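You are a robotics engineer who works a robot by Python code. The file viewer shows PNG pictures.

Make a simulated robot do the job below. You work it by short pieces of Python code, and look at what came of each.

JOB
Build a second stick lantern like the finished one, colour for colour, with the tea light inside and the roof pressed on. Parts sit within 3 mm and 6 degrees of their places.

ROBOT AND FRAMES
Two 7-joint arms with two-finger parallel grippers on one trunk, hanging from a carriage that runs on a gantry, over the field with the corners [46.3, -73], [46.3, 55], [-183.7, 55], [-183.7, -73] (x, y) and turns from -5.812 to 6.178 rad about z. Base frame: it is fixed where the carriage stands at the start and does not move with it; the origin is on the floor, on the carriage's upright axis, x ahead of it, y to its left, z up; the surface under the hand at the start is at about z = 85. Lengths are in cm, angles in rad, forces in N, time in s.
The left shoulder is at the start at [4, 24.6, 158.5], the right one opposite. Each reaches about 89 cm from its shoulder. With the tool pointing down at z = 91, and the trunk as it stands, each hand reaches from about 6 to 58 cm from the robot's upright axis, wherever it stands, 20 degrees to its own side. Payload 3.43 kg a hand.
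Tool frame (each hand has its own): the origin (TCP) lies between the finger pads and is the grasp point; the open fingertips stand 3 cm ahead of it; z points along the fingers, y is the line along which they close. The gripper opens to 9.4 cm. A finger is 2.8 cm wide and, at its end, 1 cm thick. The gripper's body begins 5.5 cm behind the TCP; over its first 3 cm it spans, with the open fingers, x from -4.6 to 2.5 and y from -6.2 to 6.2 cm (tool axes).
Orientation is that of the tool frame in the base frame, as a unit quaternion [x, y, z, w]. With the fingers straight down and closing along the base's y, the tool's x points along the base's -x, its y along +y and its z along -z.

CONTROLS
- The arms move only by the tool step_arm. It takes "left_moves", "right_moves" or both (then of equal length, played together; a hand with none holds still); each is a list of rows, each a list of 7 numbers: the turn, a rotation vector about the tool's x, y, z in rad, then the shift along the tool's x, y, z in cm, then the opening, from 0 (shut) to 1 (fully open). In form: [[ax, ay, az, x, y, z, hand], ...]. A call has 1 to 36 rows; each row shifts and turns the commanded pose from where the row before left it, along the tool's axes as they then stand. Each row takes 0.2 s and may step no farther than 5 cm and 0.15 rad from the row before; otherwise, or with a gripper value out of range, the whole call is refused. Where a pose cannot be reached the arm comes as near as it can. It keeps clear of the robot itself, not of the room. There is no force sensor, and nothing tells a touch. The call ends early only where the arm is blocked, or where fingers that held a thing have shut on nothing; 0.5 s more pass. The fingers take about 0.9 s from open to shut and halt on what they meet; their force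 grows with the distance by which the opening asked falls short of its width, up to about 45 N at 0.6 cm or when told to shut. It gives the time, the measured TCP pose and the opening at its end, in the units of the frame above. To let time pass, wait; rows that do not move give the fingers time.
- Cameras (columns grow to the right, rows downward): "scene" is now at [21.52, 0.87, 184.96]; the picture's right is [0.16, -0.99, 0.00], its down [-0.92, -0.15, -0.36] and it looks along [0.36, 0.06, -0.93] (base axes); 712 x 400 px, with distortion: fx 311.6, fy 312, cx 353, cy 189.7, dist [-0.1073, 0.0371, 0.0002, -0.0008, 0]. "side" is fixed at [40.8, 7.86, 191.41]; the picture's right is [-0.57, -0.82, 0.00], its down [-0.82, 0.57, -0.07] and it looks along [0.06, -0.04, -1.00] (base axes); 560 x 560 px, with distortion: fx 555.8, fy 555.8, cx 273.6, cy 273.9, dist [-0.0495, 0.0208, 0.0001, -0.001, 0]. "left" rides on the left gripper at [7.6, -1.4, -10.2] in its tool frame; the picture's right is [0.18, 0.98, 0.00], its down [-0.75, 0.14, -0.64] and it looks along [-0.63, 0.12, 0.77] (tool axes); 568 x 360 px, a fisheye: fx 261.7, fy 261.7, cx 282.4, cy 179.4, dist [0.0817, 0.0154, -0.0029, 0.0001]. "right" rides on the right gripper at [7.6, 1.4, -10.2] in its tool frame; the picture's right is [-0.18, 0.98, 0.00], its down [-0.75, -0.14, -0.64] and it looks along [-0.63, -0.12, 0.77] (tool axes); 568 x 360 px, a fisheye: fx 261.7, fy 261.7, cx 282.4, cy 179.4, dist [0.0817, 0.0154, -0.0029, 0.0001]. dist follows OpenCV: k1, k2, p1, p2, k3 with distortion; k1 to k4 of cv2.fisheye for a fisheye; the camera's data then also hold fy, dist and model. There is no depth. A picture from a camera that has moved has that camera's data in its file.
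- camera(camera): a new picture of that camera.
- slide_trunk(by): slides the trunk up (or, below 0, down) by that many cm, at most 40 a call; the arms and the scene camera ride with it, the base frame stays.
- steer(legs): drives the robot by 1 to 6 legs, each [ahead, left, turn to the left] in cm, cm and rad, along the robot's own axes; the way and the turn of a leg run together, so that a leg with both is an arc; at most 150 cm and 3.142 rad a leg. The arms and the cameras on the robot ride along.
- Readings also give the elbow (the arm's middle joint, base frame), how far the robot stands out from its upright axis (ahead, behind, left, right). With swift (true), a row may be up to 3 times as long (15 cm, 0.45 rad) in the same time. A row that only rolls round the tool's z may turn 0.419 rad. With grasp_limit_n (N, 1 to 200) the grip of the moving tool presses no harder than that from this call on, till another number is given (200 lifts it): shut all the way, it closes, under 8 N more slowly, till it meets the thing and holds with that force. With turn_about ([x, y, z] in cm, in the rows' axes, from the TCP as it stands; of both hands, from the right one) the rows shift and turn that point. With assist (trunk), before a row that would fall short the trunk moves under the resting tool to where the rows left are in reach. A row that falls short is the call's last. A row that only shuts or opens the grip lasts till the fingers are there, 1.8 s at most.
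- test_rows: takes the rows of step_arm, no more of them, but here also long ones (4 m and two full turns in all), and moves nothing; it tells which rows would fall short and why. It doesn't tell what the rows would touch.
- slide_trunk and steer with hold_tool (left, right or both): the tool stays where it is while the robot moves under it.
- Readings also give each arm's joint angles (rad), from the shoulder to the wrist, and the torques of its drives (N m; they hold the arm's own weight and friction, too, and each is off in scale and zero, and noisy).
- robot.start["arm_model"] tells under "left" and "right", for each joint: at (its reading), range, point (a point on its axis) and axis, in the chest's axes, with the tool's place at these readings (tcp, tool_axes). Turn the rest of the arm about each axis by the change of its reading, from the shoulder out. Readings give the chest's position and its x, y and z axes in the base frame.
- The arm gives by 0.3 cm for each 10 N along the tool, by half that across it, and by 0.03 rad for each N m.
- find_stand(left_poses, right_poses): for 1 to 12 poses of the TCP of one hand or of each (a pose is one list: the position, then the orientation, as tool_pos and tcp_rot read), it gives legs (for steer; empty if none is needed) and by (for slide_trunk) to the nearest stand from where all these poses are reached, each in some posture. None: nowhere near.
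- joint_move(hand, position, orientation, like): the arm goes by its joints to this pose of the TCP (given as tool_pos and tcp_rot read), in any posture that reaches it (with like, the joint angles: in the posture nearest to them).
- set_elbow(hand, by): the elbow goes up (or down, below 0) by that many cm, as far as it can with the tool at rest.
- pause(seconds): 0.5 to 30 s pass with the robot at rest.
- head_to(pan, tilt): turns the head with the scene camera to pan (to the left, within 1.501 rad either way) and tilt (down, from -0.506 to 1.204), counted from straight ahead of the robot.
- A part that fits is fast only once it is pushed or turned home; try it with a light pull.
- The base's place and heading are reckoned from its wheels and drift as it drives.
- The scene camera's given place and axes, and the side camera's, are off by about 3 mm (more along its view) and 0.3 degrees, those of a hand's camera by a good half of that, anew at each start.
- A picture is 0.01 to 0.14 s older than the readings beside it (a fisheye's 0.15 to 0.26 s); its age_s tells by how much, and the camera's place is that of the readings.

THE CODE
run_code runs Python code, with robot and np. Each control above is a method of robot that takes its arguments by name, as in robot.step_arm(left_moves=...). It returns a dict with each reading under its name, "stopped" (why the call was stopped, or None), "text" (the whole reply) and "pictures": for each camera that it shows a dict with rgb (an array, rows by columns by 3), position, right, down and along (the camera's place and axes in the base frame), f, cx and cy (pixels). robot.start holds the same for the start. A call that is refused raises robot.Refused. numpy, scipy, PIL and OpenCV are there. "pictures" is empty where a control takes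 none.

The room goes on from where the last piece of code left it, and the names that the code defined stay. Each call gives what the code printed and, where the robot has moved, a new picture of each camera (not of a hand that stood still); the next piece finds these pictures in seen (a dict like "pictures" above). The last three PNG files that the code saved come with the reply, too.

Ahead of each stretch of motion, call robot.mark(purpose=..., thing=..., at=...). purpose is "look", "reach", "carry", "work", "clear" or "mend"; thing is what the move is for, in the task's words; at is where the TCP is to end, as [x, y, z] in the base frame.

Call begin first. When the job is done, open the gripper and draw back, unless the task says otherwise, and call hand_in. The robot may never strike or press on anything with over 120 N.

Request:
begin()

```text
The code runs in /workdir/runs/start0.
time: 0.0
left_tool_pos: [54.67, 36.36, 112.57]
left_tcp_rot: [-0.001, 1.0, 0.0, 0.0]
left_finger_gap: 9.4
left_joint angles: [0.384, 0.094, 0.18, 1.353, 0.113, -1.747, -0.312]
left_joint torques: [10.21, 3.91, -0.08, 7.54, 0.03, 0.0, 0.01]
left_elbow: [19.24, 28.49, 128.31]
right_tool_pos: [56.33, -6.08, 115.16]
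right_tcp_rot: [0.0, 1.0, -0.001, 0.0]
right_finger_gap: 9.4
right_joint angles: [0.492, -0.166, -0.297, 1.237, 0.0, -1.754, 0.339]
right_joint torques: [19.79, -9.85, 0.33, 13.31, -0.01, -0.01, -0.22]
right_elbow: [22.52, -17.86, 130.51]
trunk travel left (down, up): [-73.8, 4.3]
robot x, y, heading: [-0.17, -0.49, 0.001]
stands out: [61.3, 9.4, 42.6, 31.2]
chest position: [0.12, -0.03, 158.46]
chest axes: [[1.0, 0.0, 0.0], [0.0, 1.0, 0.0], [0.0, 0.0, 1.0]]
head pan, tilt: [0.157, 1.201]
at 0 s; pictures: scene, right, left, side
```

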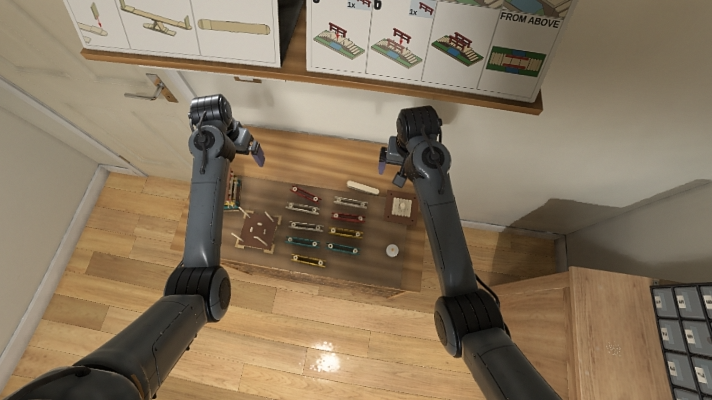

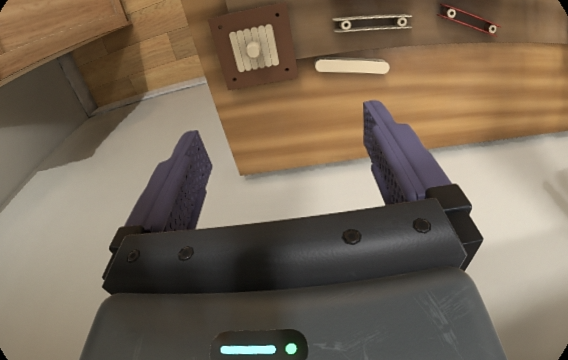

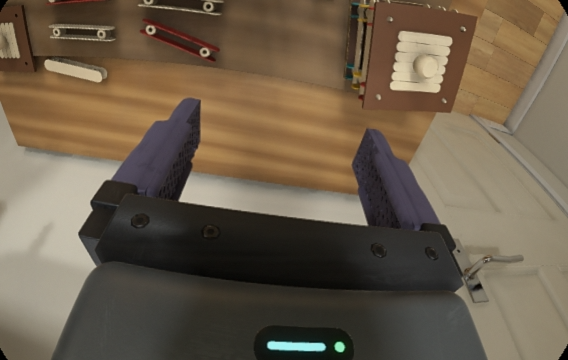

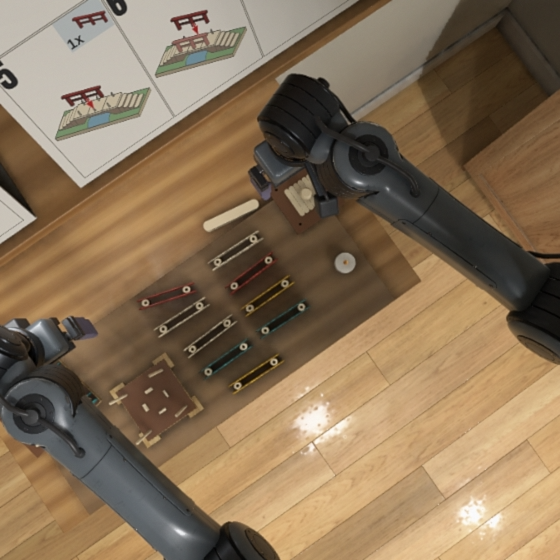

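```python
from PIL import Image
import cv2
print(robot.start.keys())
P=robot.start['pictures']
for k,v in P.items():
    print(k,{a:(b if a!='rgb' else b.shape) for a,b in v.items()})
def crop(p,box,s,name):
    im=Image.fromarray(p['rgb']).crop(box)
    im=im.resize((int(im.width*s),int(im.height*s)),Image.LANCZOS); im.save(name)
crop(P['scene'],(200,150,440,300),6,'a.png')
crop(P['side'],(60,170,380,470),4,'b.png')
crop(P['left'],(300,0,520,140),6,'c.png')
print(robot.start['arm_model'])
```

```text
dict_keys(['stopped', 'text', 'time', 'left_tool_pos', 'left_tcp_rot', 'left_finger_gap', 'left_joint angles', 'left_joint torques', 'left_elbow', 'right_tool_pos', 'right_tcp_rot', 'right_finger_gap', 'right_joint angles', 'right_joint torques', 'right_elbow', 'trunk travel left (down, up)', 'robot x, y, heading', 'stands out', 'chest position', 'chest axes', 'head pan, tilt', 'pictures', 'arm_model'])
scene {'position': array([ 21.52,   0.87, 184.96]), 'right': array([ 0.1565, -0.9877,  0.    ]), 'down': array([-0.9206, -0.1459, -0.3624]), 'along': array([ 0.3579,  0.0567, -0.932 ]), 'f': 311.6, 'cx': 353.0, 'cy': 189.7, 'fy': 312.0, 'dist': array([-0.1073,  0.0371,  0.0002, -0.0008,  0.    ]), 'model': 'radial', 'age_s': 0.037, 'rgb': (400, 712, 3)}
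right {'position': array([ 48.81,  -4.8 , 125.32]), 'right': array([0.1845, 0.9828, 0.0016]), 'down': array([ 0.7547, -0.1427,  0.6403]), 'along': array([ 0.6296, -0.1169, -0.7681]), 'f': 261.7, 'cx': 282.4, 'cy': 179.4, 'fy': 261.7, 'dist': array([ 0.0817,  0.0154, -0.0029,  0.0001]), 'model': 'fisheye', 'age_s': 0.192, 'rgb': (360, 568, 3)}
left {'position': array([ 47.03,  34.98, 122.96]), 'right': array([-0.1841,  0.9829, -0.0018]), 'down': array([0.7531, 0.1422, 0.6424]), 'along': array([ 0.6317,  0.1169, -0.7664]), 'f': 261.7, 'cx': 282.4, 'cy': 179.4, 'fy': 261.7, 'dist': array([ 0.0817,  0.0154, -0.0029,  0.0001]), 'model': 'fisheye', 'age_s': 0.211, 'rgb': (360, 568, 3)}
side {'position': array([ 40.8 ,   7.86, 191.41]), 'right': array([-0.5735, -0.8192,  0.    ]), 'down': array([-0.817 ,  0.572 , -0.0726]), 'along': array([ 0.0595, -0.0416, -0.9974]), 'f': 555.8, 'cx': 273.6, 'cy': 273.9, 'fy': 555.8, 'dist': array([-0.0495,  0.0208,  0.0001, -0.001 ,  0.    ]), 'model': 'radial', 'age_s': 0.042, 'rgb': (560, 560, 3)}
{'left': {'at': [0.38327, 0.09495, 0.17907, 1.35315, 0.11275, -1.74795, -0.31241], 'range': [[-1.15192, 2.96706], [-0.40143, 2.56563], [-2.56563, 2.56563], [0.03491, 2.51327], [-1.46608, 1.46608], [-2.00713, 2.00713], [-3.00197, 3.00197]], 'point': [[4.0, 17.32, 0.0], [4.0, 24.62, 0.0], [7.78, 25.58, -9.38], [19.45, 28.38, -30.08], [47.29, 34.03, -28.2], [54.61, 36.4, -26.82], [54.62, 36.4, -32.32]], 'axis': [[0.0, -1.0, 0.0], [0.9274, 0.0, 0.374], [-0.3723, -0.0948, 0.9233], [0.2001, -0.9796, -0.0198], [-0.1678, -0.0542, 0.9843], [0.3075, -0.9516, 0.0], [-0.0001, 0.0, 1.0]], 'slides': [False, False, False, False, False, False, False], 'tcp': [54.62, 36.4, -45.82], 'tool_axes': [[-1.0, -0.0001, -0.0001], [-0.0001, 1.0, 0.0], [0.0001, 0.0, -1.0]]},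 'right': {'at': [0.49253, -0.16528, -0.29758, 1.23691, 0.0, -1.7544, 0.33912], 'range': [[-1.15192, 2.96706], [-0.40143, 2.56563], [-2.56563, 2.56563], [0.03491, 2.51327], [-1.46608, 1.46608], [-2.00713, 2.00713], [-3.00197, 3.00197]], 'point': [[4.0, -17.32, 0.0], [4.0, -24.62, 0.0], [8.74, -22.95, -8.83], [22.37, -18.14, -27.9], [49.15, -8.69, -25.8], [56.4, -6.13, -24.38], [56.4, -6.13, -29.88]], 'axis': [[0.0, -1.0, 0.0], [-0.8811, 0.0, -0.4729], [0.4665, 0.1645, -0.8691], [0.3327, -0.943, 0.0], [0.1722, 0.0607, -0.9832], [0.3327, -0.943, 0.0], [0.0001, 0.0, -1.0]], 'slides': [False, False, False, False, False, False, False], 'tcp': [56.4, -6.13, -43.38], 'tool_axes': [[-1.0, -0.0001, -0.0001], [-0.0001, 1.0, 0.0], [0.0001, 0.0, -1.0]]}}
at 0 s; pictures: a.png, b.png, c.png
```

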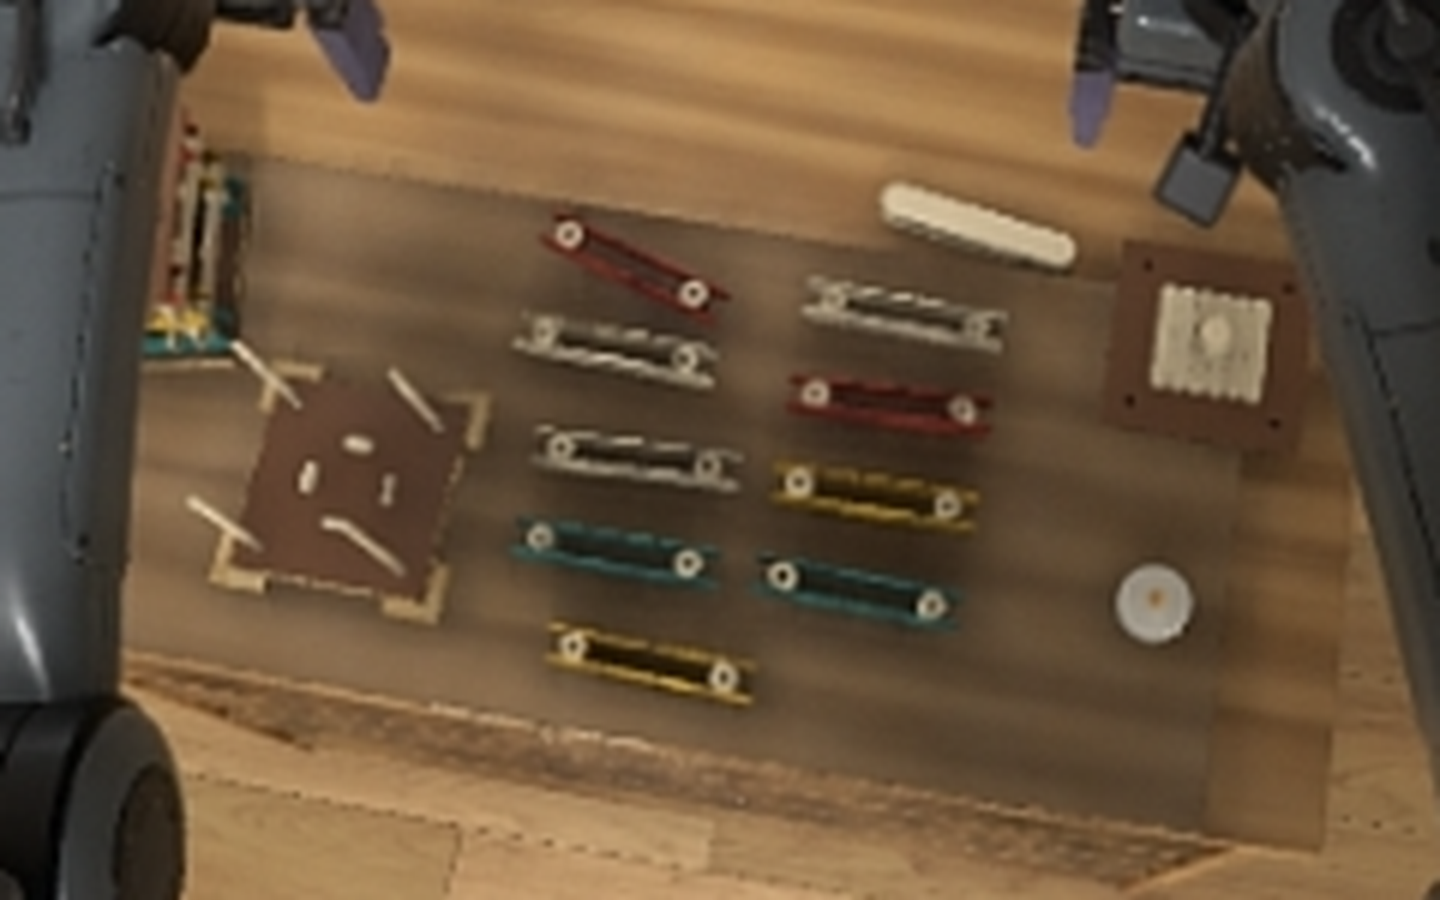

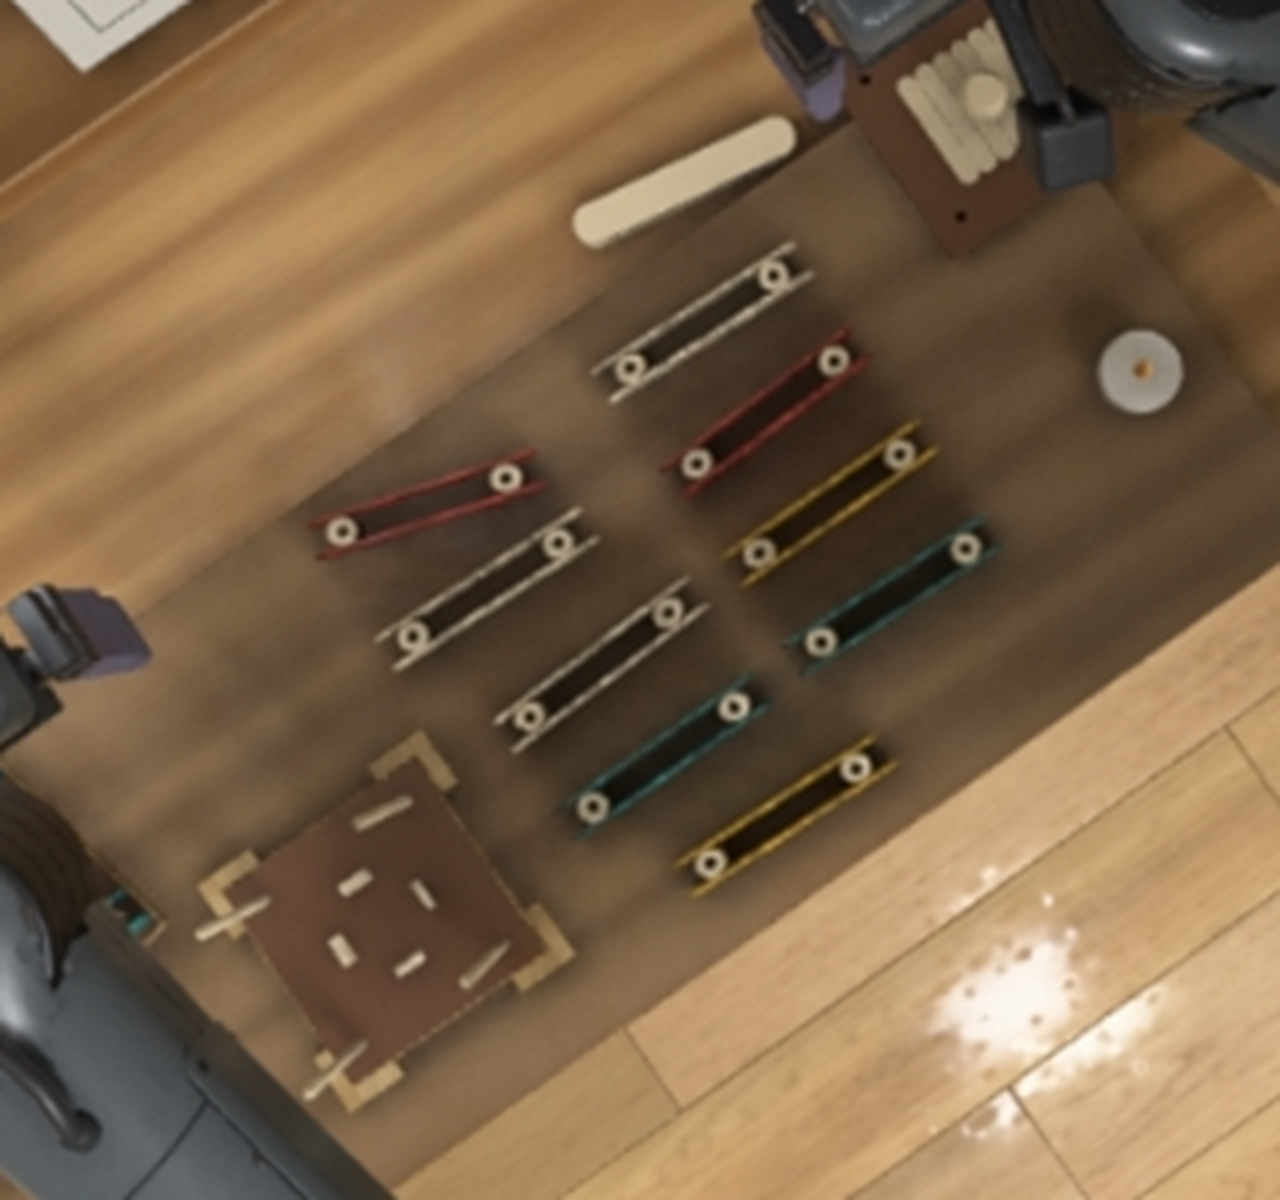

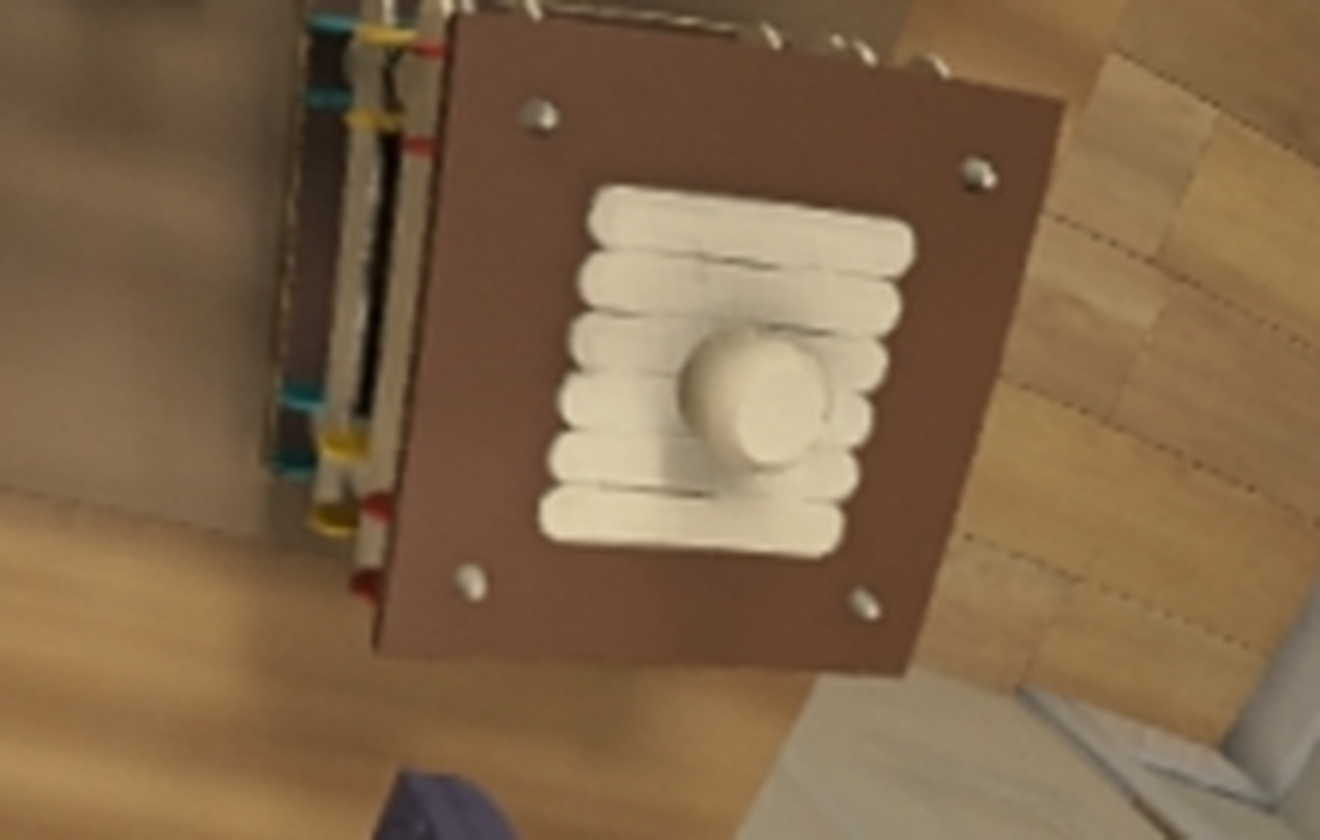

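```python
from scipy.spatial.transform import Rotation as Rot
from scipy.optimize import least_squares
def Kof(p): return np.array([[p['f'],0,p['cx']],[0,p['fy'],p['cy']],[0,0,1.]])
def Rof(p): return np.stack([p['right'],p['down'],p['along']],1)
def ray(p,uv):
    uv=np.array(uv,float).reshape(-1,1,2)
    if p['model']=='fisheye':
        n=cv2.fisheye.undistortPoints(uv,Kof(p),np.array(p['dist'],float))
    else:
        n=cv2.undistortPointsIter(uv,Kof(p),np.array(p['dist'],float),None,None,(3,100,1e-9))
    n=n.reshape(-1,2); d=np.c_[n,np.ones(len(n))]@Rof(p).T
    return d/np.linalg.norm(d,axis=1,keepdims=True)
def onz(p,uv,z):
    d=ray(p,uv); o=np.array(p['position']); t=(z-o[2])/d[:,2]
    return (o+d*t[:,None]).squeeze()
def proj(p,X):
    X=np.array(X,float).reshape(-1,3); c=(X-p['position'])@Rof(p)
    if p['model']=='fisheye':
        r=np.hypot(c[:,0],c[:,1]); th=np.arctan2(r,c[:,2]); k=p['dist']
        td=th*(1+k[0]*th**2+k[1]*th**4+k[2]*th**6+k[3]*th**8)
        s=td/np.maximum(r,1e-9)
        return np.c_[p['f']*c[:,0]*s+p['cx'],p['fy']*c[:,1]*s+p['cy']].squeeze()
    u,_=cv2.projectPoints(c.reshape(-1,1,3),np.zeros(3),np.zeros(3),Kof(p),np.array(p['dist'],float))
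    return u.reshape(-1,2).squeeze()
def tri(obs):
    A=np.zeros((3,3));b=np.zeros(3)
    for p,uv in obs:
        d=ray(p,uv)[0];M=np.eye(3)-np.outer(d,d);A+=M;b+=M@p['position']
    X=np.linalg.solve(A,b)
    return X,[np.round(proj(p,X)-np.array(uv),2) for p,uv in obs]
np.set_printoptions(precision=3,suppress=True,linewidth=150)
def sc(u,v): return (200+(u+.5)/6-.5,150+(v+.5)/6-.5)
def sd(u,v): return (60+(u+.5)/4-.5,170+(v+.5)/4-.5)
pts={'red1':[((568,233),(342,531)),((694,293),(506,478))],
'wA':[((543,331),(412,636)),((686,358),(558,542))],
'wB':[((559,446),(529,716)),((708,466),(668,612))],
'teal1':[((540,537),(593,806)),((688,563),(734,706))],
'yel1':[((573,645),(710,863)),((723,677),(856,768))],
'wC':[((833,299),(630,369)),((979,327),(772,275))],
'red2':[((815,393),(697,463)),((963,409),(834,360))],
'yel2':[((798,482),(759,552)),((947,505),(899,454))],
'teal2':[((782,575),(821,641)),((931,605),(966,548))],
'tea':[((1156,598),(1143,369))],
'postsTop':[((236,344),(199,935)),((392,371),(356,825)),((327,522),(464,983)),((191,500),(308,1094))],
'postsBot':[((298,405),(268,903)),((441,429),(410,801)),((403,573),(507,945)),((259,548),(364,1046))],
'knob':[((1216,330),(986,95))],
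'roofholes':[((1147,265),(865,79)),((1130,401),(961,216))],
'lying':[((900,203),(596,224)),((1056,250),(773,139))]}
for k,v in pts.items():
    for a,b in v:
        print(k,*tri([(P['scene'],sc(*a)),(P['side'],sd(*b))]))
crop(P['right'],(190,0,520,120),4.5,'a.png')
crop(P['left'],(0,0,250,110),6,'b.png')
crop(P['scene'],(210,160,260,220),16,'c.png')
```

```text
red1 [56.405 26.405 87.307] [array([ 0.27, -0.05]), array([-0.3 ,  0.41])]
red1 [54.067 18.697 87.13 ] [array([ 0.25, -0.04]), array([-0.27,  0.37])]
wA [50.447 26.425 87.52 ] [array([ 0.27, -0.05]), array([-0.29,  0.41])]
wA [50.162 18.331 87.521] [array([ 0.18, -0.03]), array([-0.2 ,  0.27])]
wB [44.256 24.092 87.394] [array([ 0.38, -0.07]), array([-0.39,  0.57])]
wB [44.554 16.034 86.922] [array([ 0.23, -0.04]), array([-0.25,  0.34])]
teal1 [39.144 23.92  87.802] [array([ 0.31, -0.06]), array([-0.32,  0.46])]
teal1 [39.178 16.005 87.114] [array([ 0.31, -0.05]), array([-0.32,  0.45])]
yel1 [33.891 20.992 87.638] [array([ 0.31, -0.05]), array([-0.31,  0.44])]
yel1 [33.578 12.99  87.404] [array([ 0.36, -0.06]), array([-0.36,  0.51])]
wC [54.973 11.008 87.016] [array([ 0.25, -0.05]), array([-0.27,  0.37])]
wC [54.971  2.849 85.905] [array([ 0.04, -0.  ]), array([-0.06,  0.05])]
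red2 [49.493 10.993 87.   ] [array([ 0.41, -0.08]), array([-0.43,  0.59])]
red2 [49.778  2.911 87.252] [array([ 0.31, -0.05]), array([-0.34,  0.44])]
yel2 [44.378 10.982 87.348] [array([ 0.42, -0.08]), array([-0.44,  0.61])]
yel2 [44.395  2.956 87.272] [array([ 0.33, -0.06]), array([-0.36,  0.46])]
teal2 [39.327 10.959 87.224] [array([ 0.35, -0.06]), array([-0.36,  0.49])]
teal2 [38.985  2.946 87.336] [array([ 0.42, -0.07]), array([-0.43,  0.58])]
tea [41.071 -8.632 87.805] [array([ 0.48, -0.08]), array([-0.52,  0.64])]
postsTop [44.35  38.992 97.447] [array([ 0.07, -0.01]), array([-0.1 ,  0.12])]
postsTop [44.408 31.094 96.806] [array([-0.1 ,  0.02]), array([ 0.07, -0.14])]
postsTop [36.243 30.914 99.38 ] [array([ 1.74, -0.4 ]), array([-1.52,  2.69])]
postsTop [36.3   38.9   97.552] [array([ 0.12, -0.02]), array([-0.14,  0.18])]
postsBot [44.093 38.809 87.642] [array([ 0.18, -0.03]), array([-0.2 ,  0.28])]
postsBot [44.231 30.9   86.894] [array([ 0.15, -0.02]), array([-0.16,  0.22])]
postsBot [36.157 30.908 87.139] [array([ 0.21, -0.04]), array([-0.22,  0.32])]
postsBot [36.136 38.938 87.248] [array([ 0.15, -0.02]), array([-0.17,  0.23])]
knob [55.764 -9.99  89.028] [array([ 0.19, -0.03]), array([-0.22,  0.26])]
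roofholes [60.186 -6.146 85.837] [array([ 0.4 , -0.08]), array([-0.44,  0.58])]
roofholes [52.1   -6.118 85.751] [array([ 0.35, -0.06]), array([-0.39,  0.49])]
lying [61.939  8.405 85.276] [array([ 0.19, -0.04]), array([-0.22,  0.29])]
lying [60.391 -0.896 85.523] [array([ 0.3 , -0.06]), array([-0.34,  0.45])]
at 0 s; pictures: a.png, b.png, c.png
```

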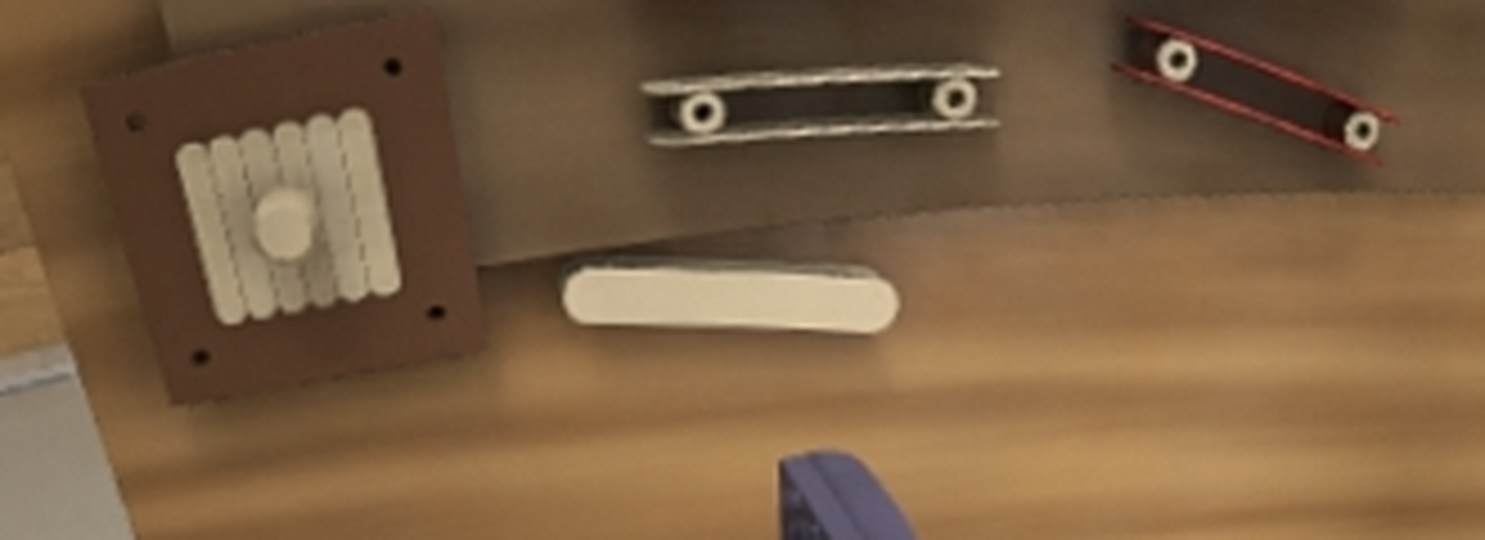

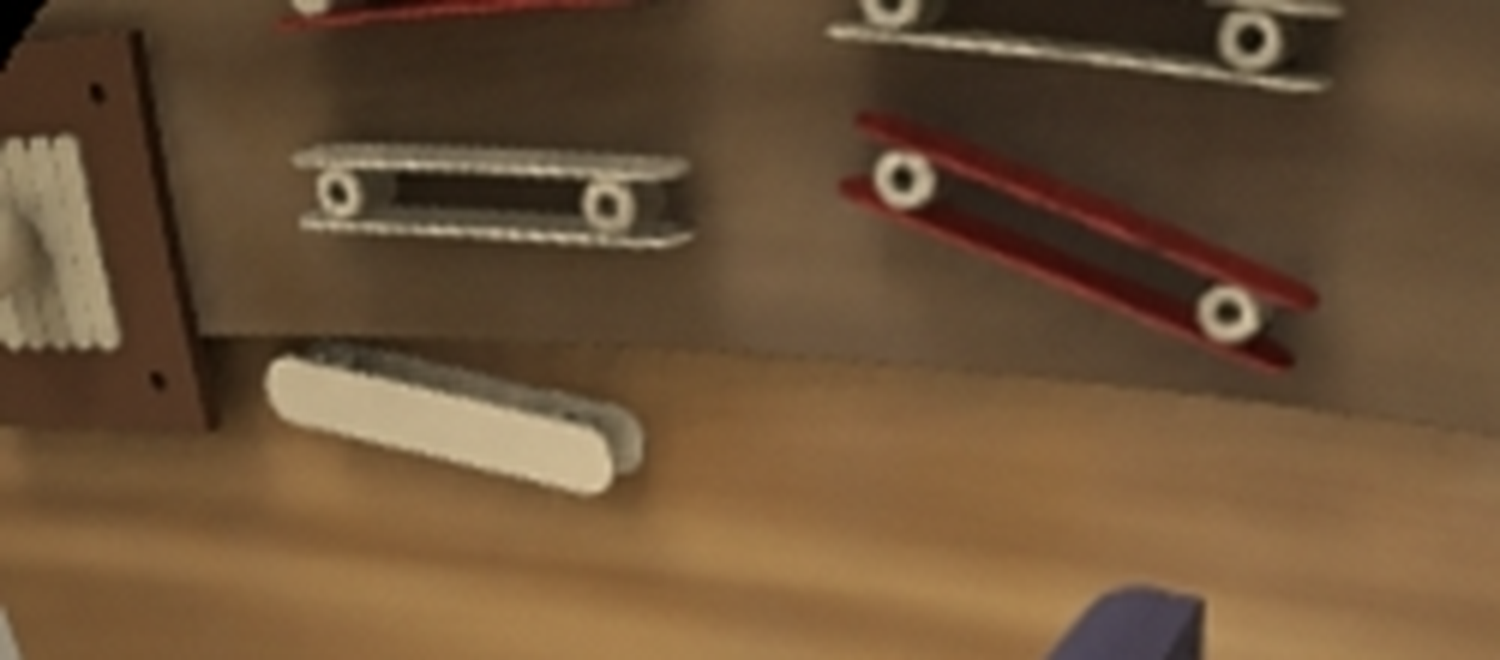

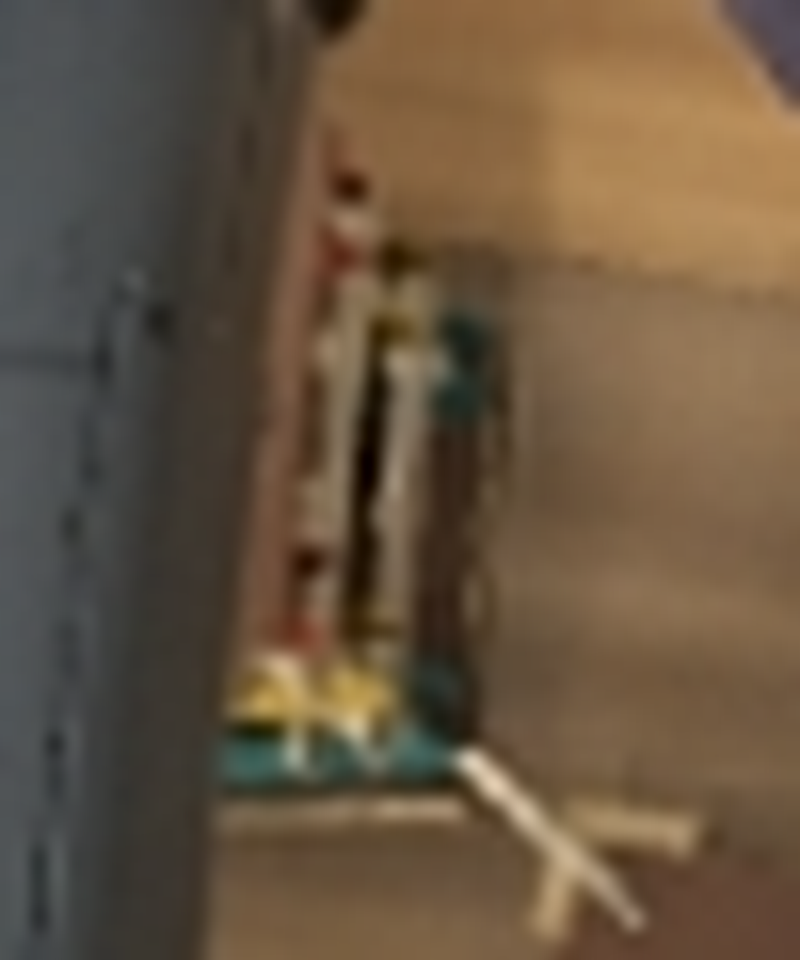

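```python
def rc(u,v): return (190+(u+.5)/4.5-.5,(v+.5)/4.5-.5)
def lc(u,v): return ((u+.5)/6-.5,(v+.5)/6-.5)
for n,r,l,s,d in [('wC-',(703,112),(339,193),(979,327),(772,275)),('wC+',(955,98),(608,205),(833,299),(630,369)),
 ('red1-',(1177,60),(904,179),(694,293),(506,478)),('red1+',(1361,130),(1228,313),(568,233),(342,531)),
 ('hole1',(393,67),(97,92),(1130,401),(961,216)),('hole2',(436,312),(157,381),(1147,265),(865,79)),
 ('ly-',(588,296),(290,388),(1056,250),(773,139)),('ly+',(872,305),(583,459),(900,203),(596,224))]:
    print(n,*tri([(P['right'],rc(*r)),(P['left'],lc(*l))]))
    print('   ',*tri([(P['right'],rc(*r)),(P['left'],lc(*l)),(P['scene'],sc(*s)),(P['side'],sd(*d))]))
AM=robot.start['arm_model']
def fk(h,q,chest=(0.12,-0.03,158.46),full=False):
    m=AM[h];R=np.eye(3);t=np.zeros(3);pts=[]
    for i in range(7):
        p=np.array(m['point'][i]);a=np.array(m['axis'][i]);a=a/np.linalg.norm(a)
        pts.append(R@p+t+chest)
        Ri=Rot.from_rotvec(a*(q[i]-m['at'][i])).as_matrix()
        t=t+R@(p-Ri@p);R=R@Ri
    pos=R@np.array(m['tcp'])+t+chest; Rt=R@np.array(m['tool_axes']).T
    return (pos,Rt,np.array(pts)) if full else (pos,Rt)
def ik(h,pos,Rt,chest,q0=None):
    m=AM[h];rg=np.array(m['range']);q0=np.array(m['at'] if q0 is None else q0)
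    def f(q):
        p,R=fk(h,q,chest)
        return np.r_[(p-pos),30*Rot.from_matrix(Rt.T@R).as_rotvec(),0.05*(q-q0)]
    s=least_squares(f,np.clip(q0,rg[:,0]+.06,rg[:,1]-.06),bounds=(rg[:,0]+.05,rg[:,1]-.05))
    return s.x,np.linalg.norm(s.fun[:6])
R0=np.diag([-1.,1,-1])
def Rz(a): return Rot.from_euler('z',a,degrees=True).as_matrix()
def Rx(a): return Rot.from_euler('x',a,degrees=True).as_matrix()
def Ry(a): return Rot.from_euler('y',a,degrees=True).as_matrix()
# shelf
print('shelf poster corner',*tri([(P['scene'],(307,70)),(P['side'],(81,187))]))
print('poster2 corner',*tri([(P['scene'],(280,66)),(P['side'],(36,218))]))
Image.fromarray(P['scene']['rgb']).resize((1780,1000),Image.LANCZOS).save('a.png')
Image.fromarray(P['side']['rgb']).resize((1400,1400),Image.LANCZOS).save('b.png')
```

```text
wC- [54.572  2.852 87.782] [array([0.03, 0.18]), array([-0.  , -0.14])]
    [54.569  2.858 87.701] [array([-0.05,  0.08]), array([ 0.39, -0.28]), array([-0.01, -0.61]), array([0.76, 0.52])]
wC+ [54.861 10.827 87.751] [array([-0.01, -0.01]), array([0.01, 0.04])]
    [54.832 10.903 87.74 ] [array([ 0.47, -0.26]), array([ 0.49, -0.17]), array([ 0.39, -0.33]), array([0.22, 0.3 ])]
red1- [53.976 18.516 87.74 ] [array([-0.01, -0.05]), array([0.01, 0.09])]
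    [53.956 18.572 87.72 ] [array([ 0.26, -0.22]), array([ 0.46, -0.06]), array([ 0.35, -0.28]), array([0.12, 0.33])]
red1+ [56.321 26.118 87.704] [array([-0.01, -0.02]), array([0.  , 0.06])]
    [56.314 26.23  87.699] [array([ 0.55, -0.07]), array([0.84, 0.09]), array([ 0.51, -0.15]), array([0.26, 0.23])]
hole1 [51.909 -6.062 86.776] [array([0.03, 0.09]), array([ 0.  , -0.06])]
    [51.904 -6.041 86.747] [array([0.18, 0.01]), array([ 0.22, -0.13]), array([ 0.37, -0.38]), array([0.11, 0.72])]
hole2 [59.856 -6.18  86.771] [array([0.12, 0.47]), array([-0.02, -0.4 ])]
    [59.879 -6.101 86.798] [array([0.68, 0.58]), array([ 0.23, -0.21]), array([ 0.49, -0.25]), array([0.3 , 0.88])]
ly- [60.107 -1.202 86.672] [array([-0.  , -0.02]), array([0.02, 0.05])]
    [60.054 -0.98  86.769] [array([ 1.53, -0.42]), array([ 0.56, -0.05]), array([ 0.67, -0.42]), array([0.78, 0.34])]
ly+ [61.686  8.361 86.699] [array([0.02, 0.13]), array([ 0.01, -0.1 ])]
    [61.623  8.355 86.627] [array([-0.17, -0.4 ]), array([ 0.17, -0.64]), array([ 0.15, -0.68]), array([0.11, 0.36])]
shelf poster corner [ 61.098  15.862 139.859] [array([-0.26,  0.01]), array([ 0.3 , -0.39])]
poster2 corner [ 60.867  20.88  140.412] [array([-0.16, -0.01]), array([ 0.18, -0.22])]
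at 0 s; pictures: a.png, b.png
```

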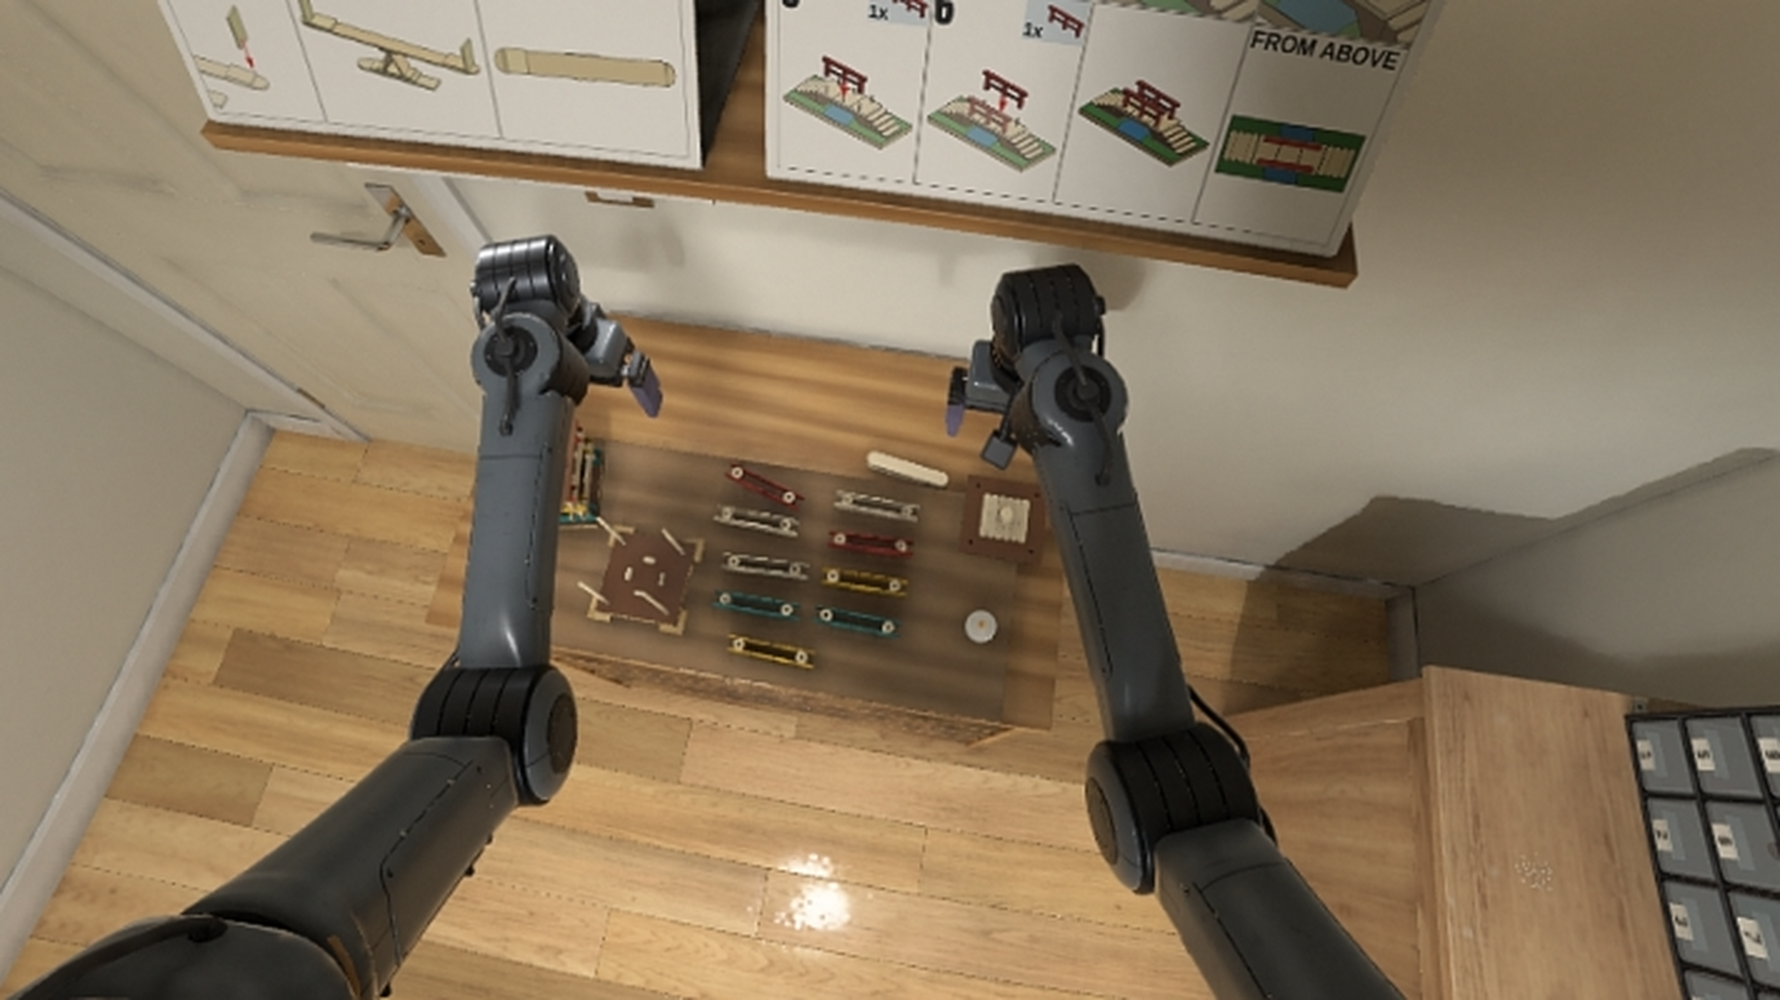

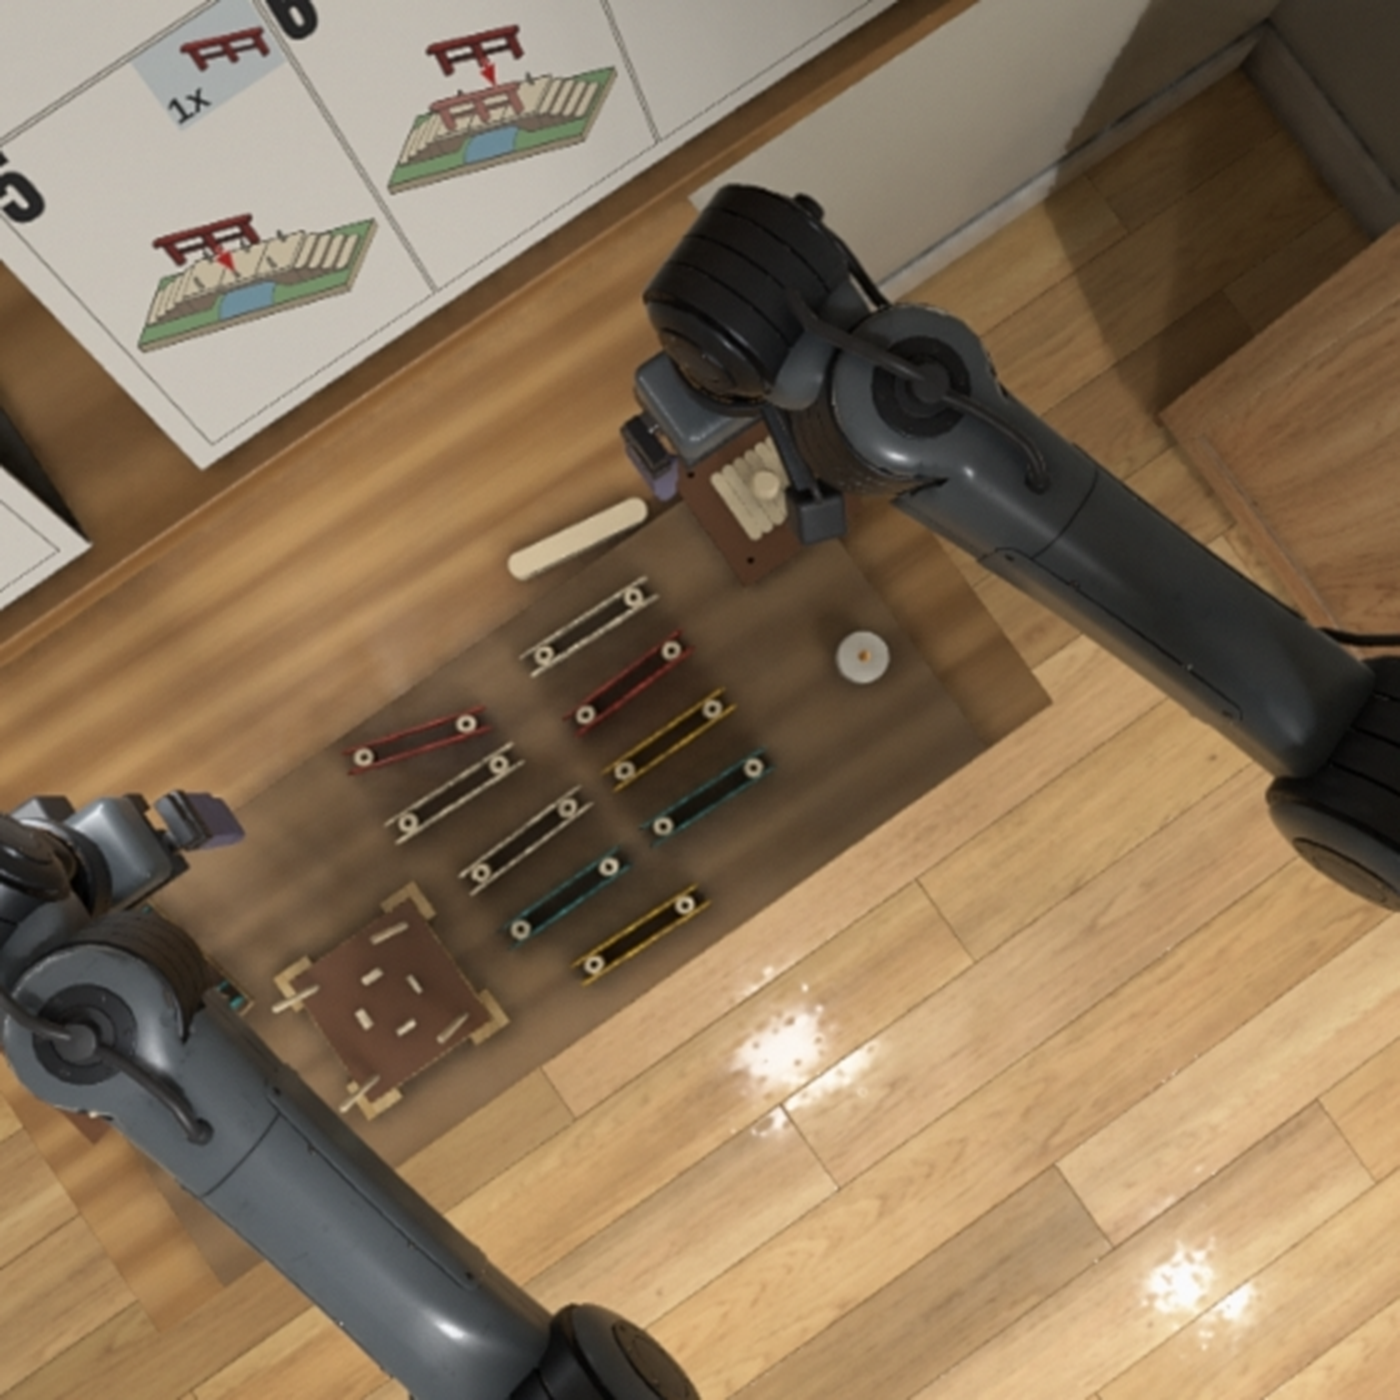

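```python
def mc(u,v): return (300+(u+.5)/6-.5,(v+.5)/6-.5)
uv=[mc(537,117),mc(976,173),mc(863,603),mc(470,581)]
for z in (96,97,97.5,98,98.5,99):
    X=onz(P['left'],uv,z); print(z,X.mean(0),[round(np.linalg.norm(X[i]-X[(i+1)%4]),2) for i in range(4)])
X=onz(P['left'],uv,98);print(X)
print('roof corners',onz(P['left'],[mc(458,14),mc(1064,100),mc(905,675),mc(378,657)],98))
print('loose roof',onz(P['right'],[rc(393,67),rc(436,312),rc(200,357),rc(135,122)],86.77))
print('loose roof corners',onz(P['right'],[rc(432,8),rc(483,350),rc(172,404),rc(84,92)],86.77))
print('knob',*tri([(P['right'],rc(282,228)),(P['scene'],sc(1216,330)),(P['side'],sd(986,95))]))
print('table corner',*tri([(P['right'],(241,176)),(P['left'],(18,147)),(P['side'],(276,78))]))
for dz in (0,-10,-20,-28):
  for dxy in ((0,0),(8,-8),(8,10)):
    ch=np.array([0.12+dxy[0],-0.03+dxy[1],158.46+dz])
    out=[]
    for h,n,p,R in [('left','tea',(41,-8.6,88.5),R0),('left','roof',(56,-10,90.5),R0),('left','ly',(61,3.6,88.3),Rz(-90)@R0),('left','wC',(55,7,89),Rz(-90)@R0),('left','hi',(36,35,103),Rz(-90)@R0),
       ('right','ly',(61,3.6,88.3),Rz(90)@R0),('right','c',(40,35,90),R0),('right','hi',(40,35,105),R0),('right','hor',(40,30,94),Rx(90)@R0),('right','horH',(40,30,100),Rx(90)@R0),('left','hor',(40,30,94),Rx(90)@R0)]:
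        q,e=ik(h,np.array(p),R,ch); out.append(f"{h[0]}{n}:{e:.1f}")
    print(dz,dxy,*out)
```

```text
96 [50.485 50.546 96.   ] [np.float64(8.42), np.float64(8.39), np.float64(8.39), np.float64(8.34)]
97 [50.357 49.968 97.   ] [np.float64(8.11), np.float64(8.08), np.float64(8.08), np.float64(8.03)]
97.5 [50.293 49.68  97.5  ] [np.float64(7.95), np.float64(7.92), np.float64(7.92), np.float64(7.87)]
98 [50.229 49.391 98.   ] [np.float64(7.8), np.float64(7.76), np.float64(7.77), np.float64(7.72)]
98.5 [50.165 49.102 98.5  ] [np.float64(7.64), np.float64(7.61), np.float64(7.61), np.float64(7.56)]
99 [50.1   48.814 99.   ] [np.float64(7.48), np.float64(7.45), np.float64(7.46), np.float64(7.41)]
[[47.269 44.77  98.   ]
 [45.618 52.389 98.   ]
 [53.213 54.003 98.   ]
 [54.814 46.402 98.   ]]
roof corners [[46.178 43.095 98.   ]
 [43.944 53.44  98.   ]
 [54.282 55.668 98.   ]
 [56.563 45.292 98.   ]]
loose roof [[ 51.899  -6.063  86.77 ]
 [ 59.784  -6.184  86.77 ]
 [ 59.722 -14.184  86.77 ]
 [ 51.795 -14.126  86.77 ]]
loose roof corners [[ 50.396  -4.602  86.77 ]
 [ 61.346  -4.882  86.77 ]
 [ 61.131 -15.59   86.77 ]
 [ 50.501 -15.416  86.77 ]]
knob [ 55.695 -10.015  89.189] [array([0.8 , 0.27]), array([0.32, 0.02]), array([0.15, 0.3 ])]
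table corner [ 79.227 -18.936  85.245] [array([-0.66, -0.06]), array([-1.08, -2.09]), array([-2.91, -1.31])]
0 (0, 0) ltea:1.1 lroof:8.3 lly:8.2 lwC:3.2 lhi:0.0 rly:10.2 rc:16.8 rhi:13.1 rhor:10.3 rhorH:6.2 lhor:4.0
0 (8, -8) ltea:0.0 lroof:0.6 lly:1.5 lwC:0.0 lhi:0.0 rly:8.6 rc:20.7 rhi:17.4 rhor:11.6 rhorH:7.7 lhor:0.1
0 (8, 10) ltea:3.8 lroof:9.5 lly:6.4 lwC:1.3 lhi:0.0 rly:2.5 rc:7.2 rhi:3.6 rhor:3.9 rhorH:0.0 lhor:3.3
-10 (0, 0) ltea:0.0 lroof:3.5 lly:2.7 lwC:0.0 lhi:0.0 rly:4.8 rc:13.8 rhi:13.4 rhor:3.7 rhorH:0.0 lhor:0.5
-10 (8, -8) ltea:0.0 lroof:0.0 lly:0.0 lwC:0.0 lhi:0.0 rly:3.7 rc:18.1 rhi:17.5 rhor:5.3 rhorH:2.0 lhor:3.1
-10 (8, 10) ltea:0.0 lroof:5.7 lly:1.0 lwC:0.0 lhi:0.0 rly:0.0 rc:4.1 rhi:3.8 rhor:0.0 rhorH:26.3 lhor:4.9
-20 (0, 0) ltea:0.0 lroof:0.7 lly:0.0 lwC:0.0 lhi:4.4 rly:0.5 rc:12.9 rhi:14.8 rhor:0.0 rhorH:0.0 lhor:8.5
-20 (8, -8) ltea:0.0 lroof:0.0 lly:0.0 lwC:0.0 lhi:4.2 rly:0.8 rc:17.3 rhi:19.1 rhor:0.0 rhorH:0.0 lhor:14.1
-20 (8, 10) ltea:0.0 lroof:4.5 lly:0.0 lwC:0.0 lhi:3.2 rly:0.0 rc:3.6 rhi:4.7 rhor:24.6 rhorH:22.0 lhor:13.6
-28 (0, 0) ltea:0.0 lroof:1.9 lly:0.0 lwC:0.0 lhi:9.6 rly:0.0 rc:13.8 rhi:16.0 rhor:0.0 rhorH:0.0 lhor:18.8
-28 (8, -8) ltea:0.1 lroof:0.0 lly:0.0 lwC:0.0 lhi:9.3 rly:1.8 rc:17.9 rhi:21.0 rhor:0.0 rhorH:0.0 lhor:16.9
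-28 (8, 10) ltea:0.0 lroof:5.7 lly:0.0 lwC:0.0 lhi:9.9 rly:0.0 rc:3.9 rhi:8.4 rhor:21.2 rhorH:18.9 lhor:26.2
at 0 s; pictures: none, as the robot has not moved
```

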